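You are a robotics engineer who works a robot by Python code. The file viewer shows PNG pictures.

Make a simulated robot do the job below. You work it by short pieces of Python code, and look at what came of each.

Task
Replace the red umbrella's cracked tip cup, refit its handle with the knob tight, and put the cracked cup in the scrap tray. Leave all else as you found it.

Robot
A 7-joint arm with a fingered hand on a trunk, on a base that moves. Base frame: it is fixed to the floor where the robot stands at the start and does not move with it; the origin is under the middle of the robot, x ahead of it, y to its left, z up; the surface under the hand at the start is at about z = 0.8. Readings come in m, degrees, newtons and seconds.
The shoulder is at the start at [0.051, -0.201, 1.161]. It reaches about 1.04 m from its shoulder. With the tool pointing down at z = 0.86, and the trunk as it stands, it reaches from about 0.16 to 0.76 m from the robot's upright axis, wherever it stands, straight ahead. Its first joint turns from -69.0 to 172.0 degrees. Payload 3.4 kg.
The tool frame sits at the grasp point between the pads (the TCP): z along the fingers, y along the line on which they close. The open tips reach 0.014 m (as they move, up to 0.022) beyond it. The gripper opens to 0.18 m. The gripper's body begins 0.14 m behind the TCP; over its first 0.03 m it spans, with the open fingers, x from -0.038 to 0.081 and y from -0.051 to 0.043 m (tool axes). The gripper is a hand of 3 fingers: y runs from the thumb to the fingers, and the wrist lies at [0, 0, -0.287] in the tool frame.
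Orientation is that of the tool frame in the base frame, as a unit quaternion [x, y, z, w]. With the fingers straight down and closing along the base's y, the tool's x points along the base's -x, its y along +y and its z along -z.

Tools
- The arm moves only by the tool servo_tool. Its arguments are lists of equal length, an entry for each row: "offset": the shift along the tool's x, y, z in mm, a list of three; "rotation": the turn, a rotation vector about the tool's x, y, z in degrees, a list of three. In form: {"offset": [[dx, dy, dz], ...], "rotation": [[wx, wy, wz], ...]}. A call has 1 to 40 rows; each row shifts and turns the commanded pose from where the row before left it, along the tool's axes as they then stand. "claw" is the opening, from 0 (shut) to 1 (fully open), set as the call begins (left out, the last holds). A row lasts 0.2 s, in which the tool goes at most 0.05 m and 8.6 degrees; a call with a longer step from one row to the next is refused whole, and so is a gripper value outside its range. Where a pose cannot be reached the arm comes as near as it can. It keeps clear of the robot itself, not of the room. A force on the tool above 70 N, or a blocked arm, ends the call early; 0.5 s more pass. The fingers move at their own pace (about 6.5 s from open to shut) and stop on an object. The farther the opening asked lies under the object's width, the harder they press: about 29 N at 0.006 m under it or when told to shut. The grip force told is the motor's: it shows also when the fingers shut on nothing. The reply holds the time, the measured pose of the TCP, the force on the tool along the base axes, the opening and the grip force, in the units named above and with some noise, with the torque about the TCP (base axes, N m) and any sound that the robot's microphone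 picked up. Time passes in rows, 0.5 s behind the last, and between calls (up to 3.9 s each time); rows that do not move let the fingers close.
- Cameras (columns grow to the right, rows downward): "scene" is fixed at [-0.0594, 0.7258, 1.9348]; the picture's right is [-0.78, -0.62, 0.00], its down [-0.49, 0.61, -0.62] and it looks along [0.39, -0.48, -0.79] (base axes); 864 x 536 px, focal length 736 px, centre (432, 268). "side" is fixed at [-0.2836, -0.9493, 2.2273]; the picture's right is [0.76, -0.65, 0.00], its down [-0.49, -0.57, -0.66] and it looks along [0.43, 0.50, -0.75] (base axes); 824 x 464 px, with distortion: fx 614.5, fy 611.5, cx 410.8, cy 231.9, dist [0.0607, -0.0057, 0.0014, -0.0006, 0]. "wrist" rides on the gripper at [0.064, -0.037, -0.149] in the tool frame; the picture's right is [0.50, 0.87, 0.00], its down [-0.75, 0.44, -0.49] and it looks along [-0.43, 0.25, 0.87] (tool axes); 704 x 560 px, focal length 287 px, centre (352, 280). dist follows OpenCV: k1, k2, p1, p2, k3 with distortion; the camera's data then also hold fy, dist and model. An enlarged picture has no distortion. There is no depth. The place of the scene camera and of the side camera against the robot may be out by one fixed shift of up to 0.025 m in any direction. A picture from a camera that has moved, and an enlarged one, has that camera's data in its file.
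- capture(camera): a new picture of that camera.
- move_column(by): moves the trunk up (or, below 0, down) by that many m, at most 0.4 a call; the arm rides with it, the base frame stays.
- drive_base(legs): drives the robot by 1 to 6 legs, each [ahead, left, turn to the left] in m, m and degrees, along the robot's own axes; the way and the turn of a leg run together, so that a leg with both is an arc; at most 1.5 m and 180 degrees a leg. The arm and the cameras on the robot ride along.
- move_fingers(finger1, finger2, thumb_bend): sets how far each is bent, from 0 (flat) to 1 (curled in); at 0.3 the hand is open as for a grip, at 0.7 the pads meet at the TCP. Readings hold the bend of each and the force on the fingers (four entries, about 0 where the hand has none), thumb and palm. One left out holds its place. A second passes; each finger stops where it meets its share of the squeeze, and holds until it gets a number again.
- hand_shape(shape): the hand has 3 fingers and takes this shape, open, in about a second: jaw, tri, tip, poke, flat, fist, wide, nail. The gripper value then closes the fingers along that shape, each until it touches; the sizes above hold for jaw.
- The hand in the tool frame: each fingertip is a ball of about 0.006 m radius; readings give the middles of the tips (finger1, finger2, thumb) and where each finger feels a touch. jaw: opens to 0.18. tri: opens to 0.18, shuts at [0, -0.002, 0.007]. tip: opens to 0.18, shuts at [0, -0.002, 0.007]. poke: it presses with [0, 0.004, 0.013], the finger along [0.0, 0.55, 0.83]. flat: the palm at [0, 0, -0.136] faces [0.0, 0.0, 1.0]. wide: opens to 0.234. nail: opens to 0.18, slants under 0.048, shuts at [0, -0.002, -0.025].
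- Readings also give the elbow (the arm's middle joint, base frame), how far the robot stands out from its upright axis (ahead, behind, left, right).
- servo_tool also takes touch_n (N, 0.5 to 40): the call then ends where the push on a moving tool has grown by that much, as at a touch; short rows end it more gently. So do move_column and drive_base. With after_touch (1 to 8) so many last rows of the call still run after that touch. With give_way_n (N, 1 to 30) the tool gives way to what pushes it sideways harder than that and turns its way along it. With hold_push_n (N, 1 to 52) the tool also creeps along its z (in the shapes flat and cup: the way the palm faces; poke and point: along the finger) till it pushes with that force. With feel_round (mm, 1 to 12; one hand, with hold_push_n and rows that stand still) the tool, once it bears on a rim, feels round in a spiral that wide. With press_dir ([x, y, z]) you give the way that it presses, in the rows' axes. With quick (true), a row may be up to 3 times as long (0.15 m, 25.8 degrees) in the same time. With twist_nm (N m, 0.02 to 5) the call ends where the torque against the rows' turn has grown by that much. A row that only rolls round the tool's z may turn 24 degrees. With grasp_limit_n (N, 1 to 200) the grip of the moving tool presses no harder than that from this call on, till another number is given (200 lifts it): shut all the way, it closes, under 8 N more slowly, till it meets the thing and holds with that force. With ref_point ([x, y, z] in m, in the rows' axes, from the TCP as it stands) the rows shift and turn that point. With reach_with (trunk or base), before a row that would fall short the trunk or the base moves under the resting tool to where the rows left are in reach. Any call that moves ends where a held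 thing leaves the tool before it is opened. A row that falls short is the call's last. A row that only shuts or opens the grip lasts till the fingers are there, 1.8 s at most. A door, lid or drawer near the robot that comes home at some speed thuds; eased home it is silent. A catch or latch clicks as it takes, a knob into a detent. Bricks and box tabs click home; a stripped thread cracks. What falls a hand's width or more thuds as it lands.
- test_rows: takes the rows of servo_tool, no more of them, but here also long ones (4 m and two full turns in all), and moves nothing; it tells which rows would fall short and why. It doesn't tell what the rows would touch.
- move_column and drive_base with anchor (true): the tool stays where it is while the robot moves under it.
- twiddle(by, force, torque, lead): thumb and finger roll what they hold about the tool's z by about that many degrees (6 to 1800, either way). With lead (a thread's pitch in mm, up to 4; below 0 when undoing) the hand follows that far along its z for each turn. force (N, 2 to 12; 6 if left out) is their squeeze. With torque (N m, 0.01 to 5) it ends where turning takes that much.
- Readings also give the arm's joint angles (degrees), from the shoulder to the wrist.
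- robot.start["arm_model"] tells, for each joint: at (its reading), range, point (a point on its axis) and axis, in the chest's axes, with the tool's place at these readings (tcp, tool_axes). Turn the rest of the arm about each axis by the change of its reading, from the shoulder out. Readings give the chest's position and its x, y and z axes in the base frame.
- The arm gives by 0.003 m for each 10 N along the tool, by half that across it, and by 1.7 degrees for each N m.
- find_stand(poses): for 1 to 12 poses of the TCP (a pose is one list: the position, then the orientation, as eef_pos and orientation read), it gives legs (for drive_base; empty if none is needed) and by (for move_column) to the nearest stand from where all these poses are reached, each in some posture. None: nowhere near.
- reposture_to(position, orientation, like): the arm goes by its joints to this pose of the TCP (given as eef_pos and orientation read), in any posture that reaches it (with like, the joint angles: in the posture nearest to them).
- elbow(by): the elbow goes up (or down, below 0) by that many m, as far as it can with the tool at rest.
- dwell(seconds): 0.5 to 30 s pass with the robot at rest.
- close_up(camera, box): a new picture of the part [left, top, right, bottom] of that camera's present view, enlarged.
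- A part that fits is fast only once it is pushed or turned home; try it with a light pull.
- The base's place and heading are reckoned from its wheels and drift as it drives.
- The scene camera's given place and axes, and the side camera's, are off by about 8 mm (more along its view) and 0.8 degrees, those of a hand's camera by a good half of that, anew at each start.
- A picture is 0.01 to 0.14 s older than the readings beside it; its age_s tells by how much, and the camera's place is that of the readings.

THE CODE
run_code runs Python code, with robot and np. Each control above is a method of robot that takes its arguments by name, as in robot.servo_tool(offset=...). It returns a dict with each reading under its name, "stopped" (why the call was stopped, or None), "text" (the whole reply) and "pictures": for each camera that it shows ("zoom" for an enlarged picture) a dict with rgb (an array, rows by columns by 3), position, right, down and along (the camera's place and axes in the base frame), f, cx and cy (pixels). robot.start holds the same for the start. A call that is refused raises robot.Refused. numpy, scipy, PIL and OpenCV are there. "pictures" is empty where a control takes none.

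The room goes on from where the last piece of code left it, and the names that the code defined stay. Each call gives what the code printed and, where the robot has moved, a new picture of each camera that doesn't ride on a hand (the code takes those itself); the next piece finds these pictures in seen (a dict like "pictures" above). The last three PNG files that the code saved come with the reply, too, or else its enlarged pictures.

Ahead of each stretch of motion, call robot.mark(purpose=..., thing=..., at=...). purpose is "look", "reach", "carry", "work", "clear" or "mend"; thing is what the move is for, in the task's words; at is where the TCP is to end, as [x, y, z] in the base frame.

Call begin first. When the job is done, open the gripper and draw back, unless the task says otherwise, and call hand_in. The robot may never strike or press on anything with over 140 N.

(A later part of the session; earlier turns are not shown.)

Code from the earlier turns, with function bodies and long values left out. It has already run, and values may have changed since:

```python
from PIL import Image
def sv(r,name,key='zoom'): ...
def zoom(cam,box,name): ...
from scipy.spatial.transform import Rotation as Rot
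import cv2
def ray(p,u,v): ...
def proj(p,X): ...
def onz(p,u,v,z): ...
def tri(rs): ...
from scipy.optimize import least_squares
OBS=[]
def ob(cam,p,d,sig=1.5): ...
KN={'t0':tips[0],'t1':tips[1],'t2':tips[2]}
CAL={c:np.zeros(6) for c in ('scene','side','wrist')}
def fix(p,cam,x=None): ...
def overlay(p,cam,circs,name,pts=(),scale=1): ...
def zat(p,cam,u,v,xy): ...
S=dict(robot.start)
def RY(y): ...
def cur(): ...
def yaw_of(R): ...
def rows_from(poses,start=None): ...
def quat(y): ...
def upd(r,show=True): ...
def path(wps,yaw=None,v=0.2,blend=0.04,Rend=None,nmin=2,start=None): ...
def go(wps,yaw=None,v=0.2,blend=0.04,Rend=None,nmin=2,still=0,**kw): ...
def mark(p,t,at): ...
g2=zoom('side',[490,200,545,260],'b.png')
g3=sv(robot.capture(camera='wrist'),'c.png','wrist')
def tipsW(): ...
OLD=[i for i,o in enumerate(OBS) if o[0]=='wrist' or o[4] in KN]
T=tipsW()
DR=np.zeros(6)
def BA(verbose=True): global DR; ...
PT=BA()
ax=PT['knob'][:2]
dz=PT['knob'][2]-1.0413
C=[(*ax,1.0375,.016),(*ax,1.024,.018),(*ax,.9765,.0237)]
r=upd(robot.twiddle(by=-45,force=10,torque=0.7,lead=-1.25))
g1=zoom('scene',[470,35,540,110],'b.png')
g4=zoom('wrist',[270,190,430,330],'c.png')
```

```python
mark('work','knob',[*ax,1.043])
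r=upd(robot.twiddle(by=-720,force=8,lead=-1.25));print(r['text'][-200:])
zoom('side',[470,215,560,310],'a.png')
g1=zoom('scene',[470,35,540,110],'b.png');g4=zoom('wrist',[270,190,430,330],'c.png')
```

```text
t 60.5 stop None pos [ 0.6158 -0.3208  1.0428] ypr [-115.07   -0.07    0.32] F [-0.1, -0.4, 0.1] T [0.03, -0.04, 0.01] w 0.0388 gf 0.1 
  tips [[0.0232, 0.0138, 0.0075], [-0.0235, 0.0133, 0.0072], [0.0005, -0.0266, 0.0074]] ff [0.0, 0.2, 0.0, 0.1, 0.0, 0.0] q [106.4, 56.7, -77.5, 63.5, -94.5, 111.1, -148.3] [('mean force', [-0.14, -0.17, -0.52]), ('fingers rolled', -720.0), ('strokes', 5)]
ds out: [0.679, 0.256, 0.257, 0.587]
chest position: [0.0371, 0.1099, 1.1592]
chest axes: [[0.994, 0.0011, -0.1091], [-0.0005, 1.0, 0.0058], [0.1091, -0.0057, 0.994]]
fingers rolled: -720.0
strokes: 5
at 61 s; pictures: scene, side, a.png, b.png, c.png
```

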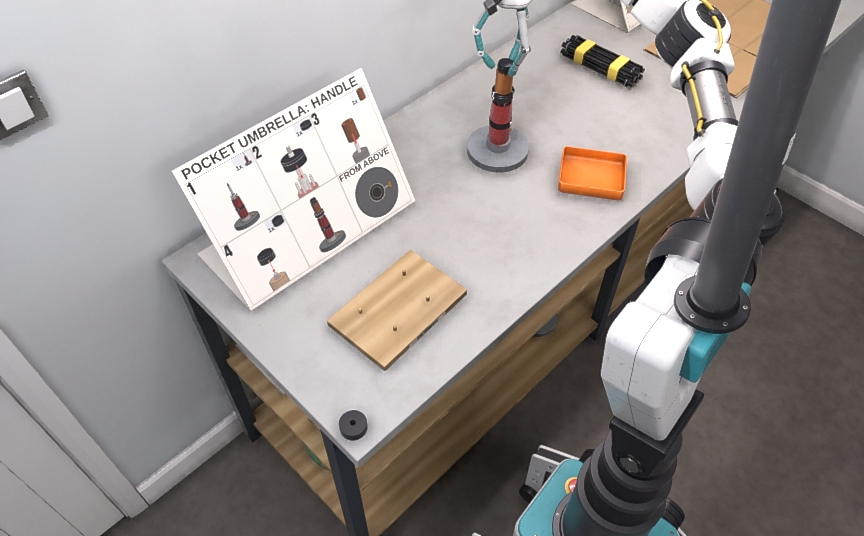

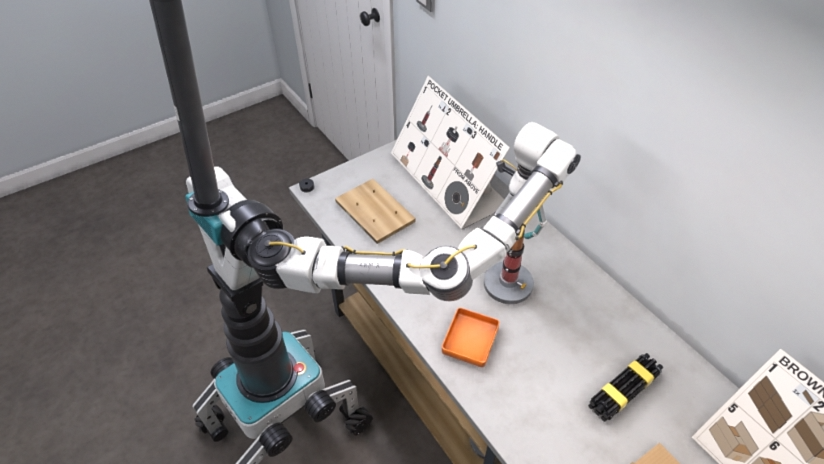

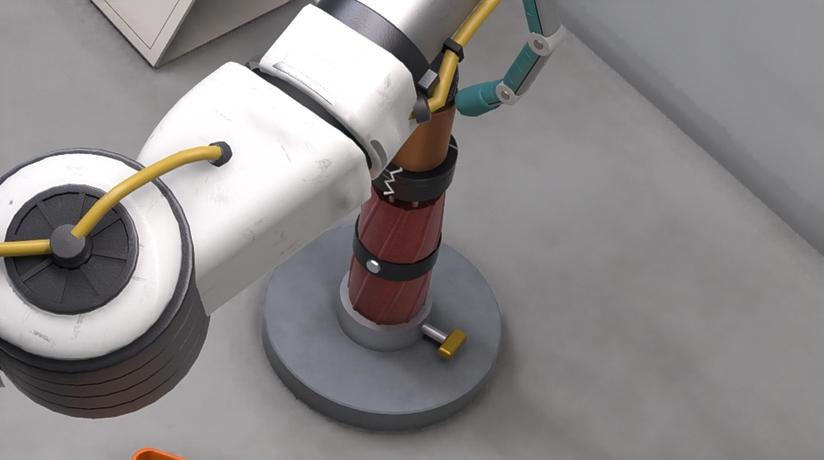

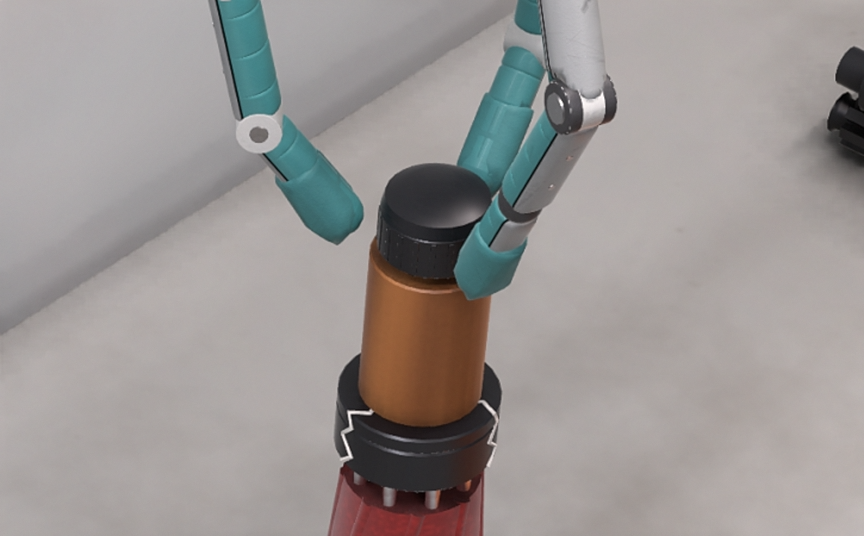

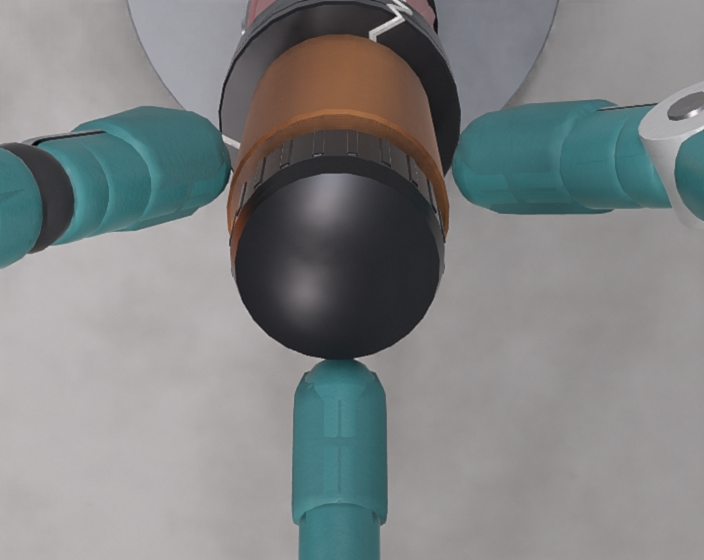

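```python
mark('work','knob',[*ax,1.05])
r=upd(robot.twiddle(by=-1800,force=8,lead=-1.25));print(r['text'][-300:])
zoom('side',[470,215,560,310],'a.png')
g1=zoom('scene',[470,35,540,110],'b.png');g4=zoom('wrist',[270,190,430,330],'c.png')
```

```text
t 110.3 stop it has come off its thread and is still held pos [ 0.6132 -0.3218  1.0485] ypr [-115.32   -0.32   -0.07] F [-0.3, 0.7, 0.5] T [-0.03, 0.02, 0.04] w 0.0268 gf 5.3 
  tips [[0.018, 0.01, 0.0075], [-0.0173, 0.0089, 0.0073], [0.0003, -0.0187, 0.0063]] ff [5.9, 5.8, 0.1, 0.0, 5.6, 0.0] q [108.9, 56.8, -80.5, 63.6, -93.1, 110.7, -147.9] [('touch', [[0.0137, 0.0087, 0.0072], [-0.0128, 0.0083, 0.0068], [0.0, -0.0146, 0.0072]]), ('fingers rolled', -720.0), ('strokes', 5)]
 x, y, heading: [-0.0016, 0.1212, -0.2]
stands out: [0.675, 0.256, 0.257, 0.585]
chest position: [0.0362, 0.1113, 1.1579]
chest axes: [[0.9939, 0.0011, -0.1101], [-0.0004, 1.0, 0.0057], [0.1102, -0.0056, 0.9939]]
fingers rolled: -720.0
strokes: 5
stopped: it has come off its thread and is still held
at 110 s; pictures: scene, side, a.png, b.png, c.png
```

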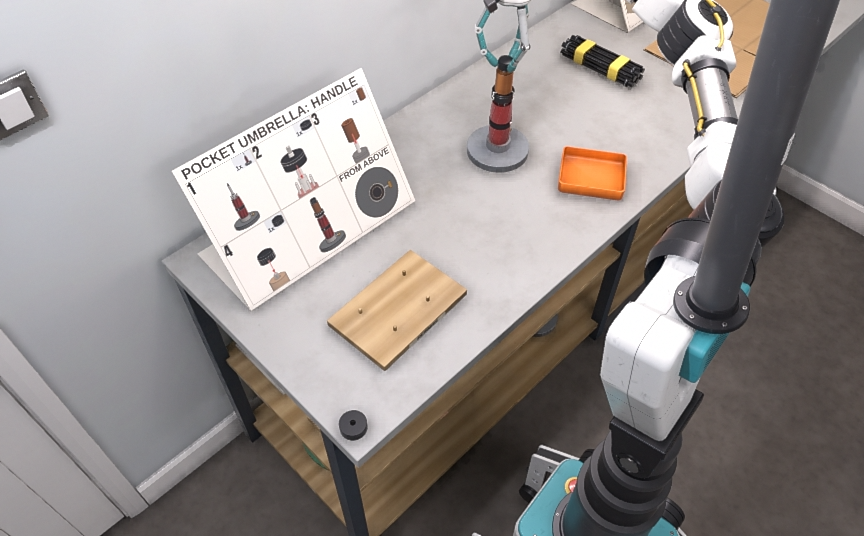

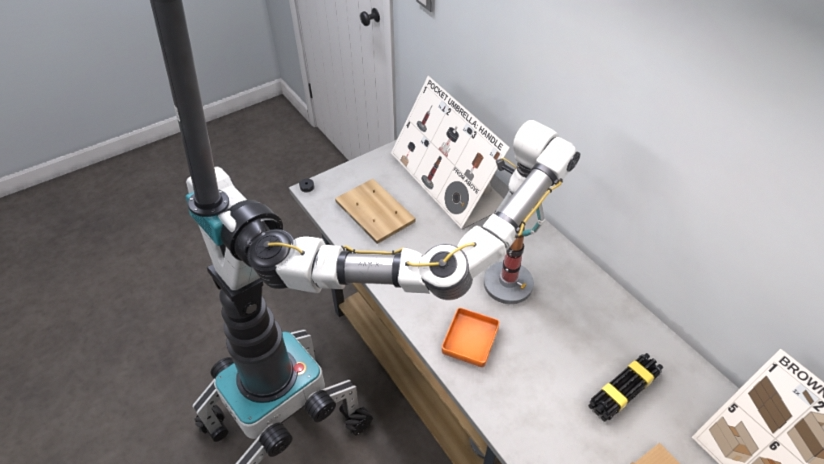

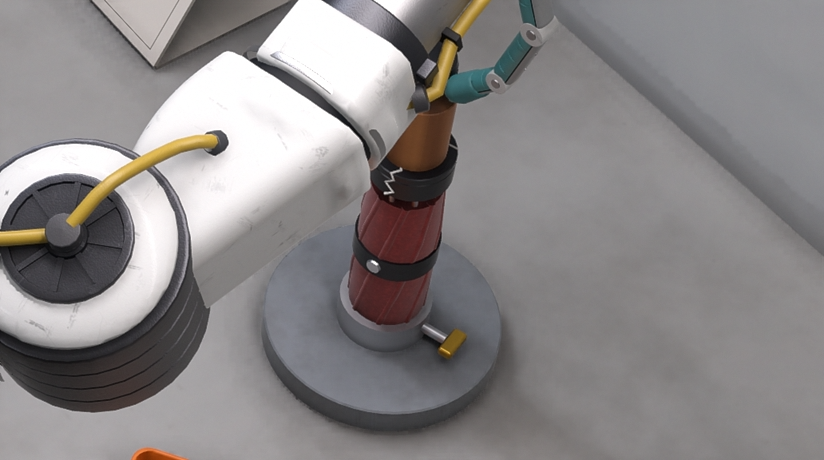

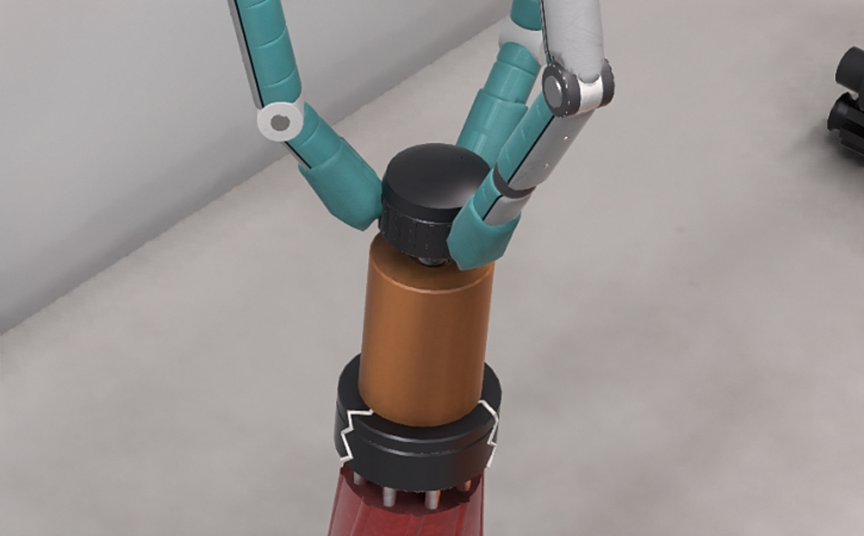

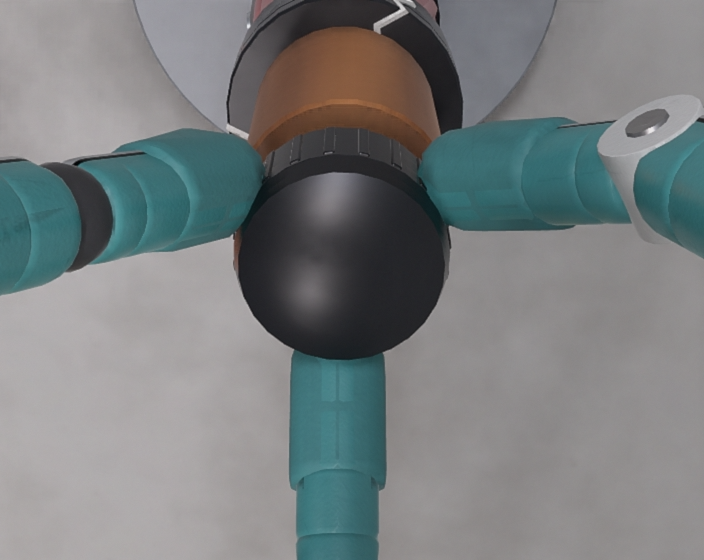

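```python
KOFF=dict(pos=cur()[0],tips=S['fingertips'],g1=g1,g4=g4)
KS=np.array([0.50,-0.085])
mark('carry','knob',[*KS,0.815])
p=cur()[0]
wp=[[p[0],p[1],1.09],[*KS,1.06],[*KS,0.826]]
print(robot.test_rows(**rows_from(path(wp,140,.18,[.03,.12])))['text'])
r=go(wp,140,v=.16,blend=[.03,.12],still=2)
zoom('side',[490,200,545,260],'a.png')
g1=zoom('scene',[470,35,540,110],'b.png');g4=zoom('wrist',[270,190,430,330],'c.png')
```

```text
every row is in reach
fingertips at the last pose, as now bent (base frame): [[0.509, -0.105, 0.82], [0.482, -0.082, 0.82], [0.513, -0.072, 0.82]]
t 111.9 stop stopped in row 6: the held thing left the tool; the commanded pose is now the measured one pos [ 0.6005 -0.2942  1.0889] ypr [-128.15   -0.36   -0.21] F [0.2, -0.1, 1.0] T [0.05, 0.02, 0.0] w 0.0001 gf 0.0 
  tips [[0.0063, 0.0033, 0.0084], [-0.0057, 0.0023, 0.0084], [0.0, -0.0085, 0.0071]] ff [0.0, 0.0, 0.0, 0.0, 0.0, 0.0] q [119.3, 55.7, -91.9, 66.1, -85.4, 110.6, -130.9] [("joints allow a turn about the tool's z of", [300.0, -40.0]), ('heard', 'thud'), ('stopped in row 6', 'the held thing left the tool; the commanded pose is now the measured one')]
at 113 s; pictures: scene, side, a.png, b.png, c.png
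```

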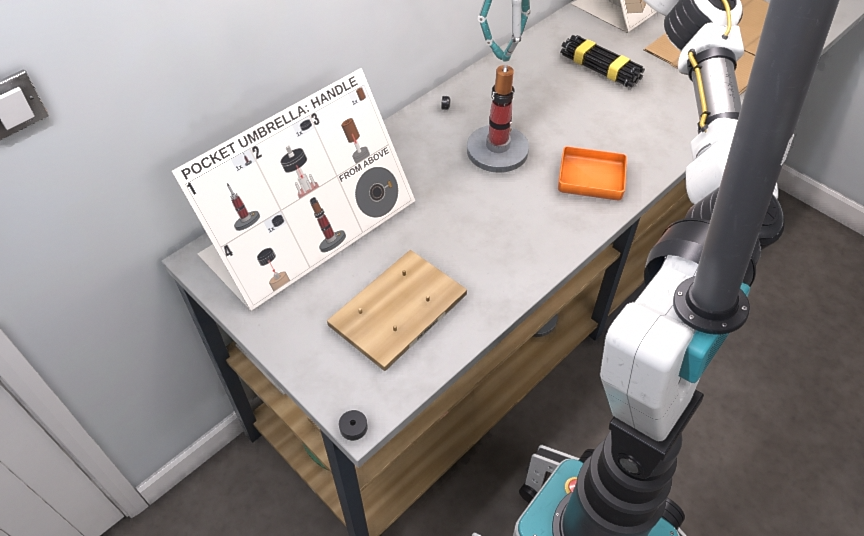

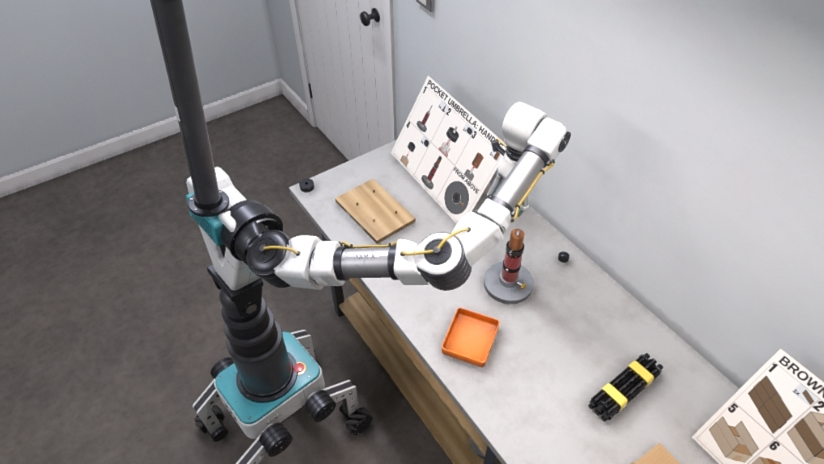

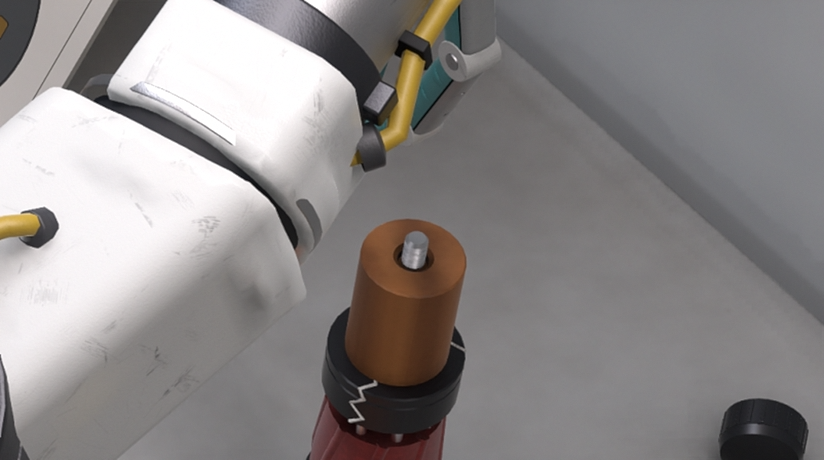

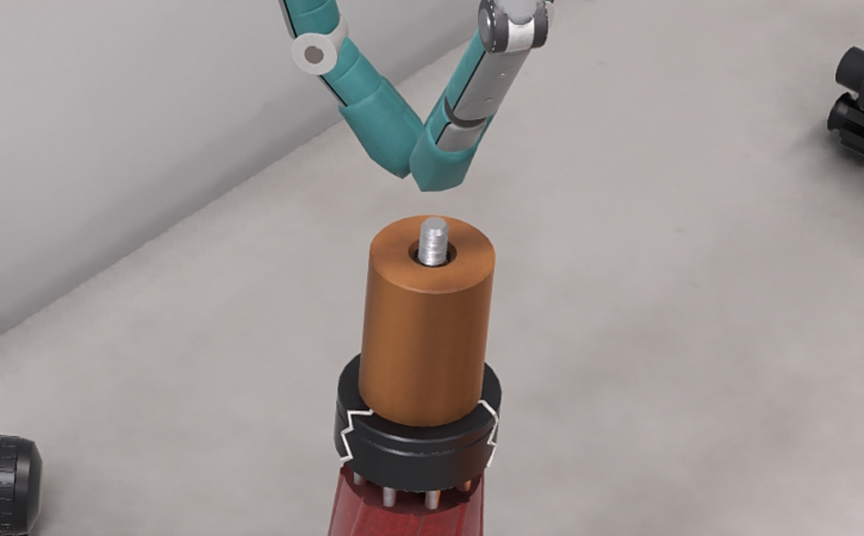

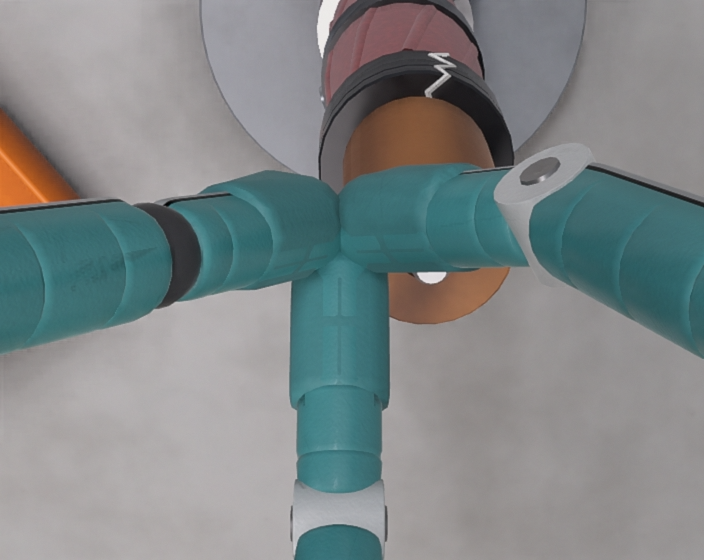

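```python
print(r['text'])
k1=zoom('scene',[420,80,470,125],'a.png');k2=zoom('side',[540,237,586,277],'b.png');k3=sv(robot.capture(camera='wrist'),'c.png','wrist')
```

```text
time: 111.9
eef_pos: [0.6005, -0.2942, 1.0889]
orientation: [0.899, 0.437, 0.002, 0.003]
force: [0.2, -0.1, 1.0]
ft_torque: [0.05, 0.02, 0.0]
grip_width: 0.0001
grasp_force: 0.0
shape: tip
bend: [0.7, 0.7, 0.69]
finger forces: [0.0, 0.0, 0.0, 0.0, 0.0, 0.0]
fingertips: [[0.0063, 0.0033, 0.0084], [-0.0057, 0.0023, 0.0084], [0.0, -0.0085, 0.0071]]
joint angles: [119.3, 55.7, -91.9, 66.1, -85.4, 110.6, -130.9]
elbow: [0.276, -0.3834, 1.2524]
joints allow a turn about the tool's z of: [300.0, -40.0]
trunk travel left (down, up): [-0.264, 0.278]
robot x, y, heading: [-0.0016, 0.1212, -0.2]
stands out: [0.659, 0.256, 0.257, 0.576]
chest position: [0.0373, 0.111, 1.1581]
chest axes: [[0.9938, 0.001, -0.1108], [-0.0004, 1.0, 0.0056], [0.1108, -0.0055, 0.9938]]
heard: thud
stopped in row 6: the held thing left the tool; the commanded pose is now the measured one
at 113 s; pictures: a.png, b.png, c.png
```

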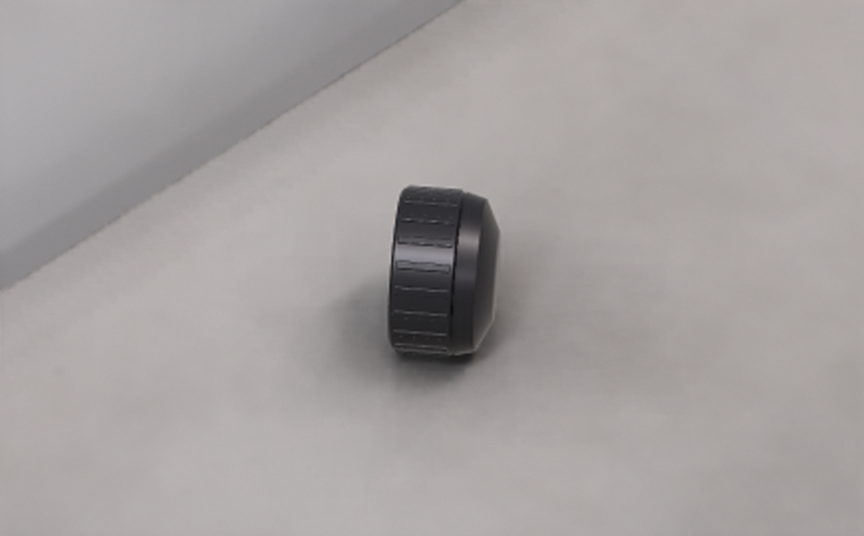

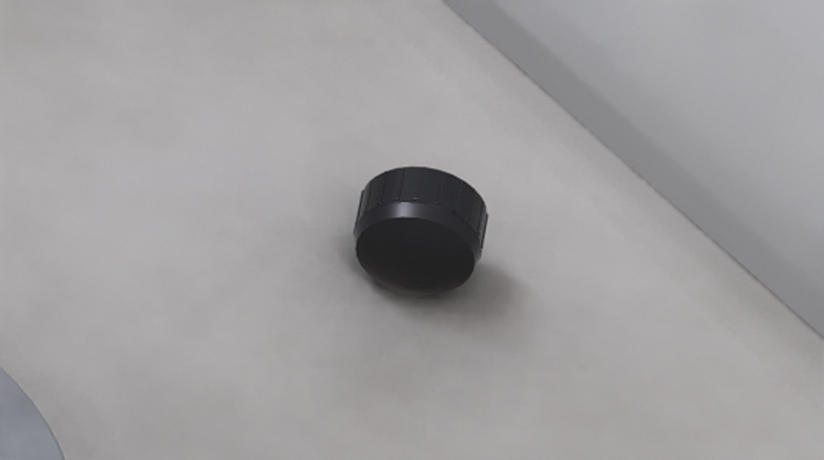

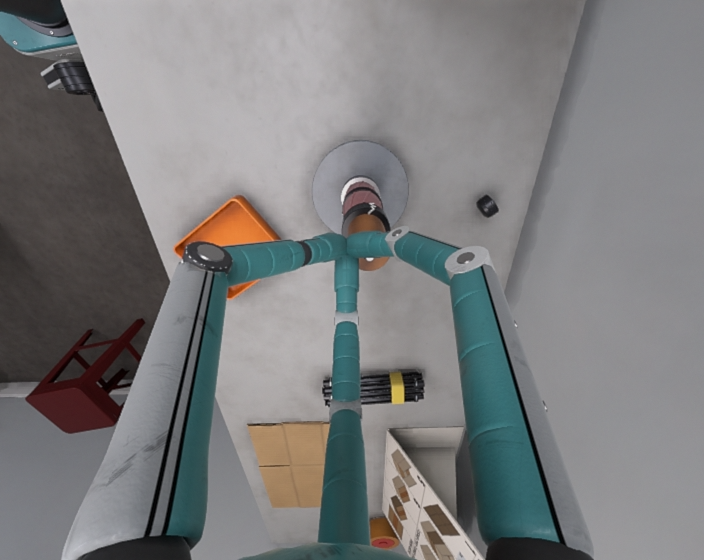

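```python
k4=zoom('wrist',[455,180,520,232],'c.png')
KC,e=tri([ray(fix(k1,'scene'),427,271),ray(fix(k2,'side'),423,218)]);print(KC,e,onz(fix(k3,'wrist'),487,206,.815))
for uv in [(585,0),(505,315)]: print('table back edge',onz(fix(k3,'wrist'),*uv,.799))
print(onz(fix(k1,'scene'),0,290,.799),onz(fix(k1,'scene'),465,0,.799))
def knobpts(c,az):
    a=np.array([np.cos(np.radians(az)),np.sin(np.radians(az)),0]);b=np.cross([0,0,1],a)
    th=np.linspace(0,2*np.pi,36,endpoint=False)
    return [c+a*h+rr*(np.cos(t)*b+np.sin(t)*np.array([0,0,1])) for h,rr in ((-.006,.016),(.006,.016),(.0105,.0148)) for t in th]
def dots(p,cam,P,name):
    im=p['rgb'].copy()
    for u,v in proj(fix(p,cam),np.array(P)): cv2.circle(im,(int(round(u)),int(round(v))),1,(0,255,0),-1)
    Image.fromarray(im).save(name)
for p_,c_,n_ in ((k1,'scene','a.png'),(k2,'side','b.png'),(k4,'wrist','c.png')): dots(p_,c_,knobpts(KC,216),n_)
print('stud top',tri([ray(fix(g1,'scene'),434,223),ray(fix(g2,'side'),416,238)]))
print('handle top',tri([ray(fix(g1,'scene'),432.5,254),ray(fix(g2,'side'),413,258)]))
```

```text
[ 0.8027 -0.3651  0.8186] [np.float64(0.0010092038583029473), np.float64(0.0010092038583030657)] [ 0.8019 -0.3654  0.815 ]
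table back edge [ 0.8976 -0.1445  0.799 ]
table back edge [ 0.8639 -0.5896  0.799 ]
[ 0.8793 -0.3247  0.799 ] [ 0.8644 -0.4562  0.799 ]
stud top (array([ 0.6148, -0.3223,  1.0333]), [np.float64(0.0004411626951092779), np.float64(0.00044116269510929374)])
handle top (array([ 0.6148, -0.3225,  1.0229]), [np.float64(0.00015083438441776438), np.float64(0.0001508343844174328)])
at 113 s; pictures: a.png, b.png, c.png
```

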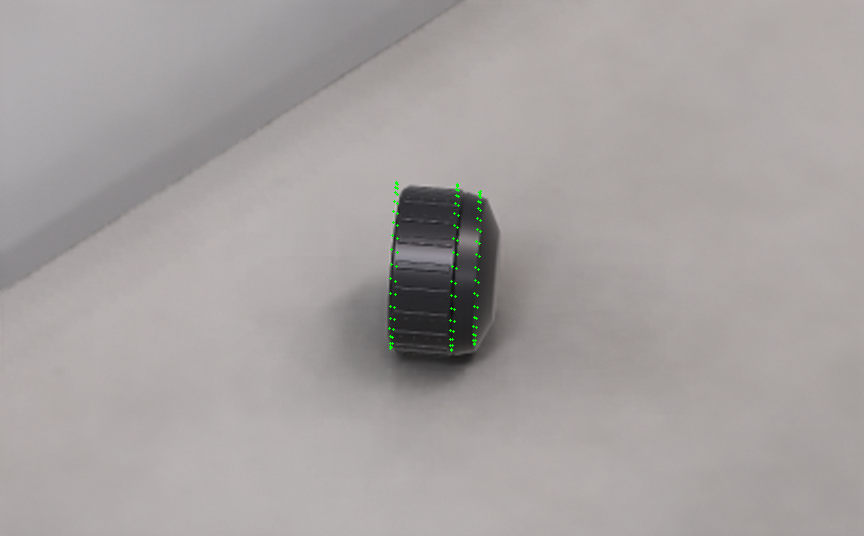

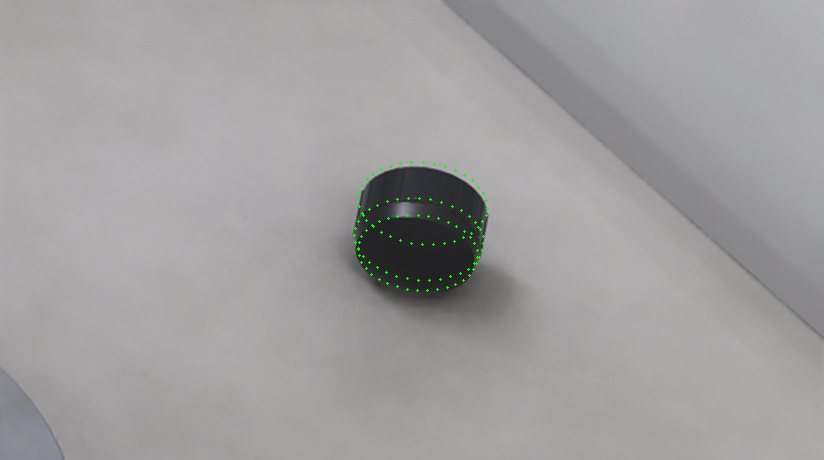

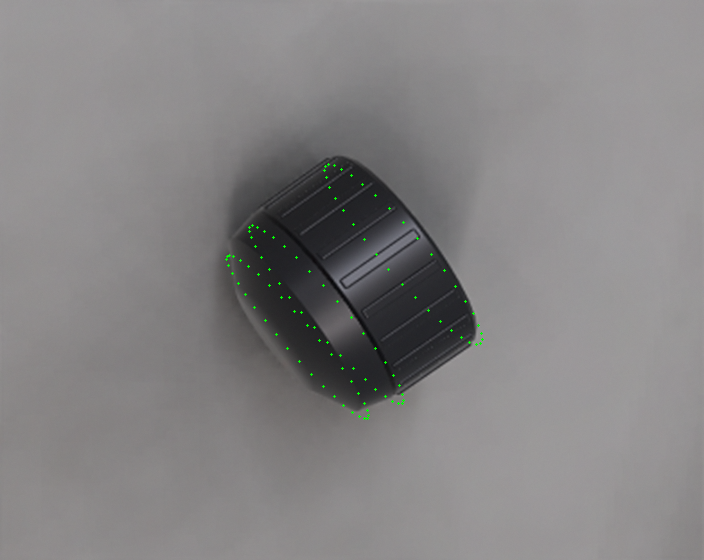

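```python
AM=robot.start['arm_model']
def fk(qd,st=None):
    st=st or S
    R=np.eye(3);t=np.zeros(3);P=[];A=[]
    for i in range(7):
        p=np.array(AM['point'][i]);a=np.array(AM['axis'][i]);a/=np.linalg.norm(a)
        P.append(R@p+t);A.append(R@a)
        Ri=Rot.from_rotvec(a*np.radians(qd[i]-AM['at'][i])).as_matrix()
        t=R@(p-Ri@p)+t;R=R@Ri
    Cx=np.array(st['chest axes']).T;c=np.array(st['chest position'])
    return [Cx@p+c for p in P],[Cx@a for a in A],Cx@(R@np.array(AM['tcp'])+t)+c,Cx@R@np.array(AM['tool_axes']).T
print(fk(S['joint angles'])[2],cur()[0])
def ik(p,R,q0):
    lo,hi=np.array(AM['range']).T
    def f(q):
        _,_,pp,RR=fk(q);return np.r_[(pp-p)*1000,Rot.from_matrix(RR.T@R).as_rotvec()*300,(q-q0)*.05]
    return least_squares(f,np.clip(q0,lo+.01,hi-.01),bounds=(lo,hi)).x
def umb_clear(q):
    P,A,p,R=fk(q);U=np.array([[*ax,z] for z in np.linspace(.8,1.02,23)])
    e=P[4]+A[4]*((P[5]-P[4])@A[4])
    caps={'fore':(P[3],e,.05),'wr':(e,P[5],.06),'hand':(P[5],p-R[:,2]*.07,.07),'tips':(p-R[:,2]*.03,p-R[:,2]*.02,.04),'cam':(p+R@[.064,-.037,-.149],p+R@[.07,-.04,-.17],.03)}
    return {k:round(float(min(np.linalg.norm(U-(a+(b-a)*t),axis=1).min() for t in np.linspace(0,1,15))-r_-.02),3) for k,(a,b,r_) in caps.items()}
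def Rtilt(yaw,az,th):
    return Rot.from_rotvec(np.radians(th)*np.array([np.sin(np.radians(az)),-np.cos(np.radians(az)),0])).as_matrix()@RY(yaw)
KC=np.array([.8025,-.3643,.8165]);ka=np.array([np.cos(np.radians(216)),np.sin(np.radians(216)),0])
for az,th in ((36,47),(33,47),(33,50),(30,47)):
    Rg=Rtilt(az+90,az,th);G=KC+.005*ka+[0,0,.004]-.0072*Rg[:,2]
    pre=G-.04*Rg[:,2]+[0,0,.015]
    pa=path([[.68,-.41,1.10],pre],Rend=Rg,v=.15,blend=.08);pa2=pa+[(G,Rg)]
    print(az,th,Rg[:,2],G,robot.test_rows(**rows_from(pa2))['text'])
    q=np.array(S['joint angles'])
    for i,(p,R) in enumerate(pa2):
        q=ik(p,R,q)
        if i%4==0 or i>=len(pa2)-2: print('  ',p,q.round(),umb_clear(q))
```

```text
[ 0.5978 -0.2889  1.093 ] [ 0.6005 -0.2942  1.0889]
36 47 [ 0.5917  0.4299 -0.682 ] [ 0.7942 -0.3703  0.8254] would fall short: row 10, 11 (row 10: joint 4 at its end (1 is at the shoulder); short by 0.012 m and 4.0 degrees; another posture of the arm reaches the last pose; with reach_with the robot looks for a place from which the rows are in reach)
fingertips at the last pose, as now bent (base frame): [[0.802, -0.371, 0.818], [0.796, -0.362, 0.818], [0.803, -0.364, 0.824]]
   [ 0.6017 -0.296   1.0891] [ 119.   56.  -92.   64.  -86.  110. -132.] {'fore': 0.267, 'wr': 0.276, 'hand': 0.052, 'tips': 0.034, 'cam': 0.19}
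   [ 0.6274 -0.3334  1.0927] [ 118.   54.  -91.   50.  -83.  109. -131.] {'fore': 0.269, 'wr': 0.281, 'hand': 0.054, 'tips': 0.034, 'cam': 0.186}
   [ 0.6796 -0.3944  1.0762] [ 113.   42.  -90.   10.  -79.  108. -134.] {'fore': 0.244, 'wr': 0.286, 'hand': 0.074, 'tips': 0.065, 'cam': 0.2}
   [ 0.7226 -0.3994  0.9907] [ 100.   49.  -86.   15.  -64.   93. -109.] {'fore': 0.192, 'wr': 0.216, 'hand': 0.052, 'tips': 0.073, 'cam': 0.172}
   [ 0.7533 -0.3918  0.912 ] [ 84.  58. -78.  34. -54.  72. -84.] {'fore': 0.168, 'wr': 0.148, 'hand': 0.056, 'tips': 0.089, 'cam': 0.157}
   [ 0.7697 -0.3877  0.8697] [ 75.  60. -76.  41. -49.  59. -74.] {'fore': 0.155, 'wr': 0.115, 'hand': 0.054, 'tips': 0.098, 'cam': 0.158}
   [ 0.7705 -0.3875  0.8677] [ 75.  60. -75.  41. -48.  58. -73.] {'fore': 0.154, 'wr': 0.114, 'hand': 0.054, 'tips': 0.098, 'cam': 0.158}
   [ 0.7942 -0.3703  0.8254] [ 73.  54. -75.  34. -47.  57. -78.] {'fore': 0.125, 'wr': 0.091, 'hand': 0.054, 'tips': 0.113, 'cam': 0.161}
33 47 [ 0.6134  0.3983 -0.682 ] [ 0.794  -0.3701  0.8254] every row is in reach
fingertips at the last pose, as now bent (base frame): [[0.801, -0.371, 0.818], [0.796, -0.362, 0.817], [0.803, -0.364, 0.824]]
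   [ 0.6017 -0.296   1.0891] [ 119.   56.  -92.   64.  -86.  110. -132.] {'fore': 0.267, 'wr': 0.276, 'hand': 0.052, 'tips': 0.034, 'cam': 0.19}
   [ 0.6274 -0.3334  1.0927] [ 118.   54.  -91.   50.  -83.  109. -130.] {'fore': 0.269, 'wr': 0.281, 'hand': 0.054, 'tips': 0.034, 'cam': 0.186}
   [ 0.6794 -0.3942  1.0762] [ 113.   45.  -90.   14.  -79.  107. -130.] {'fore': 0.247, 'wr': 0.285, 'hand': 0.073, 'tips': 0.065, 'cam': 0.2}
   [ 0.7221 -0.3987  0.9906] [  98.   52.  -80.   22.  -68.   91. -104.] {'fore': 0.198, 'wr': 0.213, 'hand': 0.05, 'tips': 0.072, 'cam': 0.171}
   [ 0.7524 -0.3906  0.912 ] [ 81.  60. -73.  39. -58.  69. -79.] {'fore': 0.168, 'wr': 0.141, 'hand': 0.051, 'tips': 0.087, 'cam': 0.152}
   [ 0.7687 -0.3862  0.8697] [ 73.  62. -71.  46. -53.  56. -68.] {'fore': 0.152, 'wr': 0.106, 'hand': 0.048, 'tips': 0.095, 'cam': 0.152}
   [ 0.7695 -0.386   0.8677] [ 72.  62. -71.  46. -53.  55. -68.] {'fore': 0.151, 'wr': 0.104, 'hand': 0.047, 'tips': 0.096, 'cam': 0.152}
   [ 0.794  -0.3701  0.8254] [ 70.  56. -71.  39. -51.  53. -72.] {'fore': 0.124, 'wr': 0.082, 'hand': 0.047, 'tips': 0.112, 'cam': 0.155}
33 50 [ 0.6425  0.4172 -0.6428] [ 0.7938 -0.3702  0.8251] every row is in reach
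fingertips at the last pose, as now bent (base frame): [[0.801, -0.371, 0.818], [0.796, -0.362, 0.817], [0.803, -0.364, 0.824]]
   [ 0.6017 -0.296   1.0891] [ 119.   56.  -92.   64.  -86.  110. -132.] {'fore': 0.267, 'wr': 0.276, 'hand': 0.052, 'tips': 0.034, 'cam': 0.19}
   [ 0.6275 -0.3335  1.0927] [ 117.   54.  -91.   50.  -83.  109. -130.] {'fore': 0.269, 'wr': 0.281, 'hand': 0.054, 'tips': 0.034, 'cam': 0.186}
   [ 0.6795 -0.3945  1.0759] [ 113.   44.  -89.   13.  -78.  107. -131.] {'fore': 0.246, 'wr': 0.285, 'hand': 0.074, 'tips': 0.065, 'cam': 0.2}
   [ 0.7216 -0.3991  0.9896] [  97.   53.  -79.   22.  -66.   91. -105.] {'fore': 0.199, 'wr': 0.213, 'hand': 0.05, 'tips': 0.072, 'cam': 0.17}
   [ 0.7514 -0.3913  0.9104] [ 79.  61. -72.  40. -55.  68. -81.] {'fore': 0.172, 'wr': 0.143, 'hand': 0.051, 'tips': 0.086, 'cam': 0.152}
   [ 0.7674 -0.3871  0.8679] [ 69.  63. -70.  47. -49.  53. -72.] {'fore': 0.158, 'wr': 0.11, 'hand': 0.048, 'tips': 0.094, 'cam': 0.151}
   [ 0.7681 -0.3869  0.8658] [ 69.  63. -69.  47. -49.  53. -71.] {'fore': 0.158, 'wr': 0.109, 'hand': 0.047, 'tips': 0.095, 'cam': 0.151}
   [ 0.7938 -0.3702  0.8251] [ 68.  56. -70.  40. -47.  52. -75.] {'fore': 0.129, 'wr': 0.087, 'hand': 0.047, 'tips': 0.111, 'cam': 0.154}
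30 47 [ 0.6334  0.3657 -0.682 ] [ 0.7939 -0.3699  0.8254] every row is in reach
fingertips at the last pose, as now bent (base frame): [[0.801, -0.371, 0.818], [0.796, -0.362, 0.817], [0.803, -0.364, 0.824]]
   [ 0.6016 -0.2958  1.0891] [ 119.   56.  -92.   65.  -86.  110. -132.] {'fore': 0.267, 'wr': 0.276, 'hand': 0.052, 'tips': 0.034, 'cam': 0.19}
   [ 0.6253 -0.3303  1.0924] [ 118.   54.  -91.   52.  -84.  109. -130.] {'fore': 0.269, 'wr': 0.28, 'hand': 0.053, 'tips': 0.033, 'cam': 0.185}
   [ 0.6735 -0.3896  1.0818] [ 114.   47.  -90.   21.  -79.  106. -128.] {'fore': 0.256, 'wr': 0.287, 'hand': 0.073, 'tips': 0.062, 'cam': 0.2}
   [ 0.7169 -0.3994  1.0032] [ 100.   53.  -81.   24.  -69.   92. -104.] {'fore': 0.208, 'wr': 0.222, 'hand': 0.05, 'tips': 0.068, 'cam': 0.174}
   [ 0.7469 -0.3907  0.9245] [ 84.  61. -76.  42. -59.  69. -79.] {'fore': 0.174, 'wr': 0.145, 'hand': 0.047, 'tips': 0.082, 'cam': 0.149}
   [ 0.7658 -0.3853  0.8749] [ 74.  64. -74.  50. -53.  53. -65.] {'fore': 0.15, 'wr': 0.101, 'hand': 0.042, 'tips': 0.092, 'cam': 0.146}
   [ 0.7686 -0.3845  0.8677] [ 73.  64. -74.  51. -53.  50. -63.] {'fore': 0.147, 'wr': 0.095, 'hand': 0.04, 'tips': 0.093, 'cam': 0.145}
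   [ 0.7939 -0.3699  0.8254] [ 71.  58. -74.  43. -51.  49. -67.] {'fore': 0.121, 'wr': 0.072, 'hand': 0.04, 'tips': 0.11, 'cam': 0.15}
at 113 s; pictures: scene, side
```

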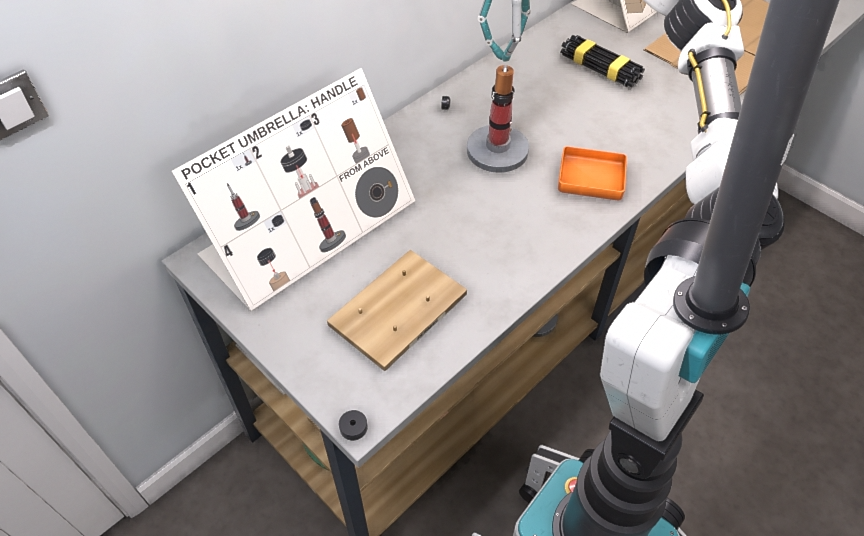

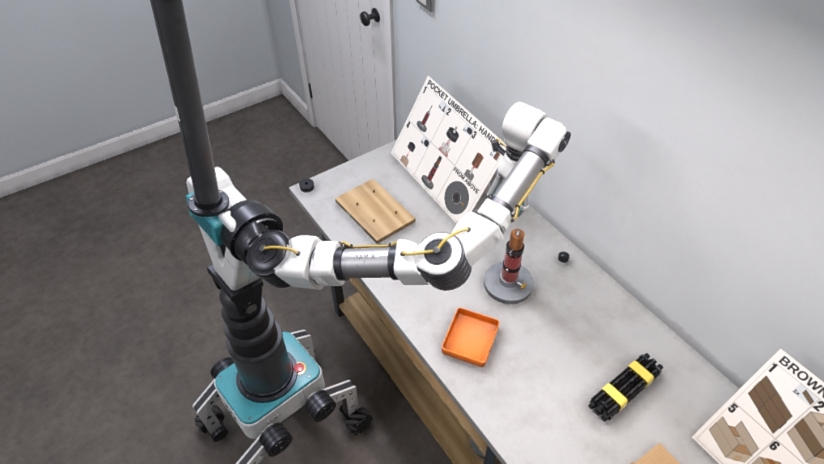

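```python
az,th=34,48
Rg=Rtilt(az+90,az,th);G=KC+.005*ka+[0,0,.004]-.0072*Rg[:,2]
pre=G-.04*Rg[:,2]+[0,0,.004]
wp=[[.665,-.395,1.085],pre]
pa=path(wp,Rend=Rg,v=.15,blend=.08)
tx=robot.test_rows(**rows_from(pa+[(G,Rg)]))['text'];print(tx)
q=np.array(S['joint angles']);m=1;m4=180
for p,R in pa:
    q=ik(p,R,q);m=min(m,*umb_clear(q).values());m4=min(m4,q[3])
print(m,m4)
if tx.startswith('every') and m>.022:
    mark('mend','knob',G)
    r=go(wp,Rend=Rg,v=.15,blend=.08,claw=.265,grasp_limit_n=3,still=2)
    print(umb_clear(S['joint angles']))
    k1=zoom('scene',[410,65,490,130],'a.png');k2=zoom('side',[530,227,596,287],'b.png');k4=zoom('wrist',[260,170,440,330],'c.png')
    for p_,c_,n_ in ((k1,'scene','a.png'),(k2,'side','b.png'),(k4,'wrist','c.png')): dots(p_,c_,knobpts(KC,216)+tipsW(),n_)
```

```text
every row is in reach
fingertips at the last pose, as now bent (base frame): [[0.801, -0.371, 0.818], [0.796, -0.362, 0.817], [0.803, -0.363, 0.824]]
0.028 22.323212240315787
t 117.5 stop None pos [ 0.77   -0.3848  0.8563] ypr [135.57 -37.95  32.22] F [0.4, -0.5, 0.9] T [0.02, 0.01, 0.01] w 0.0469 gf 0.2 
  tips [[0.0261, 0.0152, 0.0063], [-0.0261, 0.0146, 0.0087], [0.0001, -0.0302, 0.0076]] ff [0.0, 0.0, 0.0, 0.0, 0.0, 0.0] q [70.2, 62.0, -70.0, 46.5, -51.2, 54.3, -70.3] [('mean force', [0.15, -0.25, -0.06]), ("joints allow a turn about the tool's z of", [250.0, -100.0])]
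{'fore': 0.153, 'wr': 0.104, 'hand': 0.045, 'tips': 0.093, 'cam': 0.149}
at 118 s; pictures: scene, side, a.png, b.png, c.png
```

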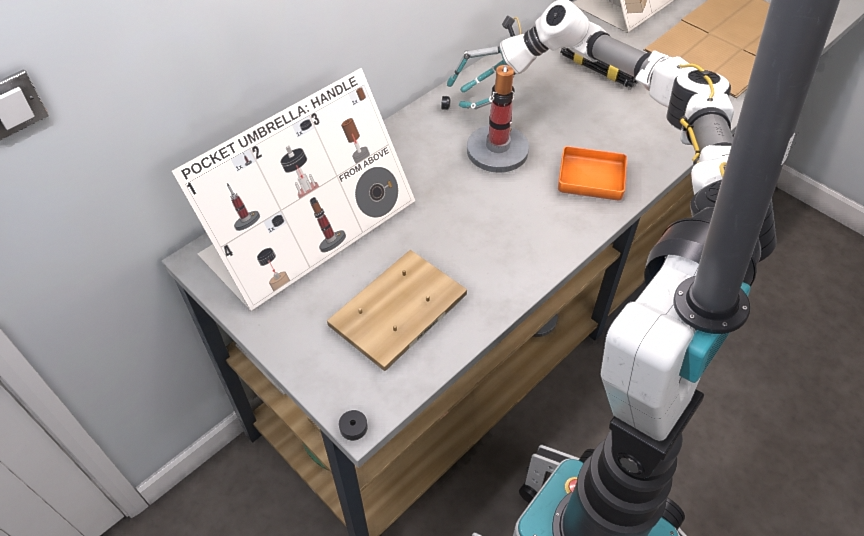

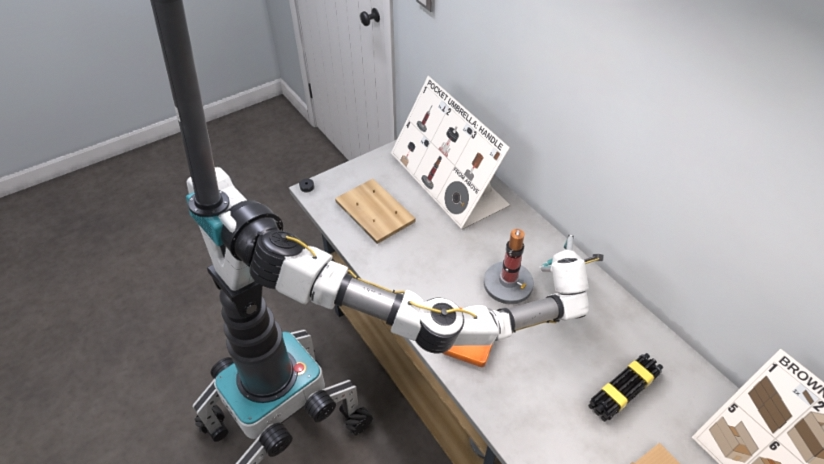

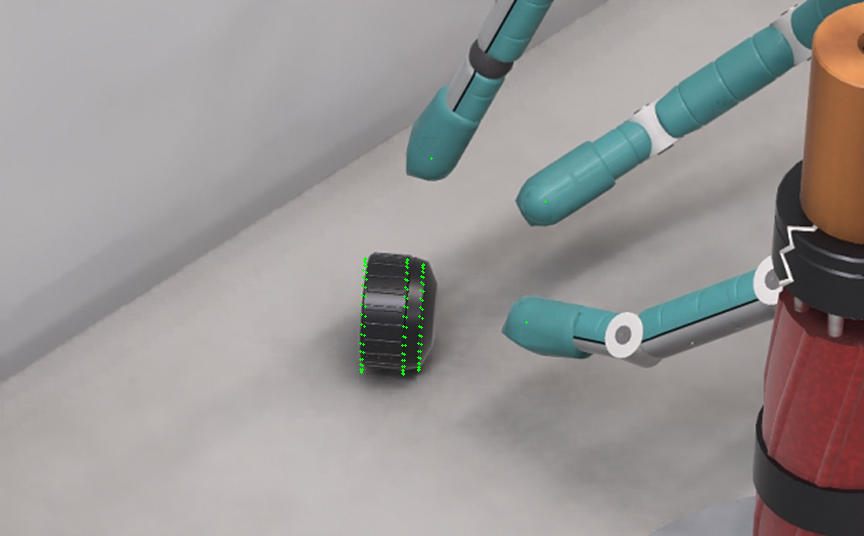

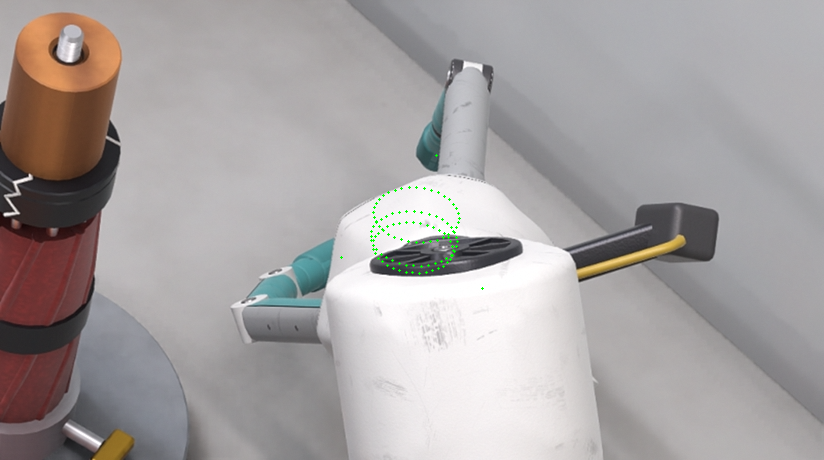

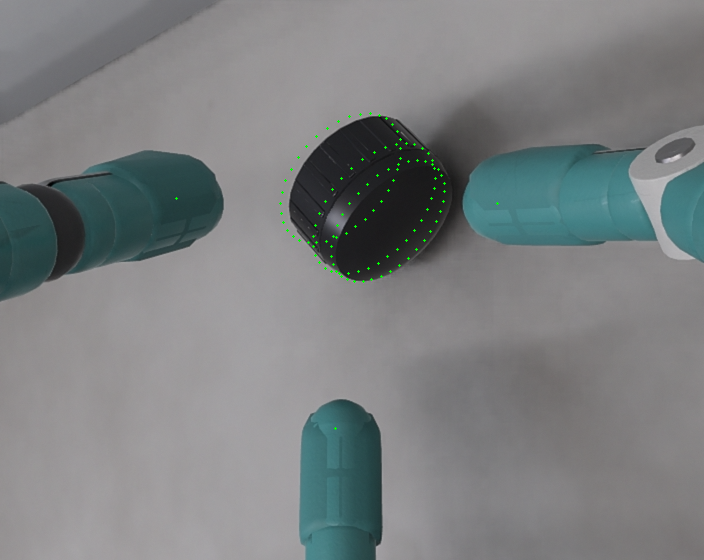

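```python
p,R=cur()
print('cam in tool',R.T@(k4['position']-p),R.T@k4['right'],R.T@k4['along'])
G=G+.0008*ka
mark('mend','knob',G)
r=go([G],Rend=Rg,v=.04,touch_n=5)
k1=zoom('scene',[420,75,480,125],'a.png');k4=zoom('wrist',[260,170,440,330],'c.png')
p,R=cur();print('cam in tool',R.T@(k4['position']-p),R.T@k4['right'],R.T@k4['along'],G,tipsW())
```

```text
cam in tool [ 0.0635 -0.0363 -0.1481] [ 0.4983  0.867  -0.0018] [-0.4264  0.2469  0.8702]
t 120.0 stop None pos [ 0.7936 -0.3725  0.8252] ypr [134.95 -38.16  31.86] F [0.9, 1.0, -1.1] T [0.0, -0.02, 0.01] w 0.0469 gf 0.1 
  tips [[0.0261, 0.0152, 0.0063], [-0.0261, 0.0146, 0.0087], [0.0001, -0.0302, 0.0076]] ff [0.0, 0.1, 0.0, 0.0, 0.1, 0.0] q [69.2, 56.5, -69.9, 40.1, -50.5, 53.3, -72.9] [("joints allow a turn about the tool's z of", [250.0, -100.0])]
cam in tool [ 0.0634 -0.0363 -0.1486] [0.4986 0.8669 0.0011] [-0.4277  0.2448  0.8702] [ 0.7934 -0.3707  0.8253] [array([ 0.8035, -0.3972,  0.8096]), array([ 0.7764, -0.3526,  0.8086]), array([ 0.8152, -0.3583,  0.8426])]
at 120 s; pictures: scene, side, a.png, c.png
```

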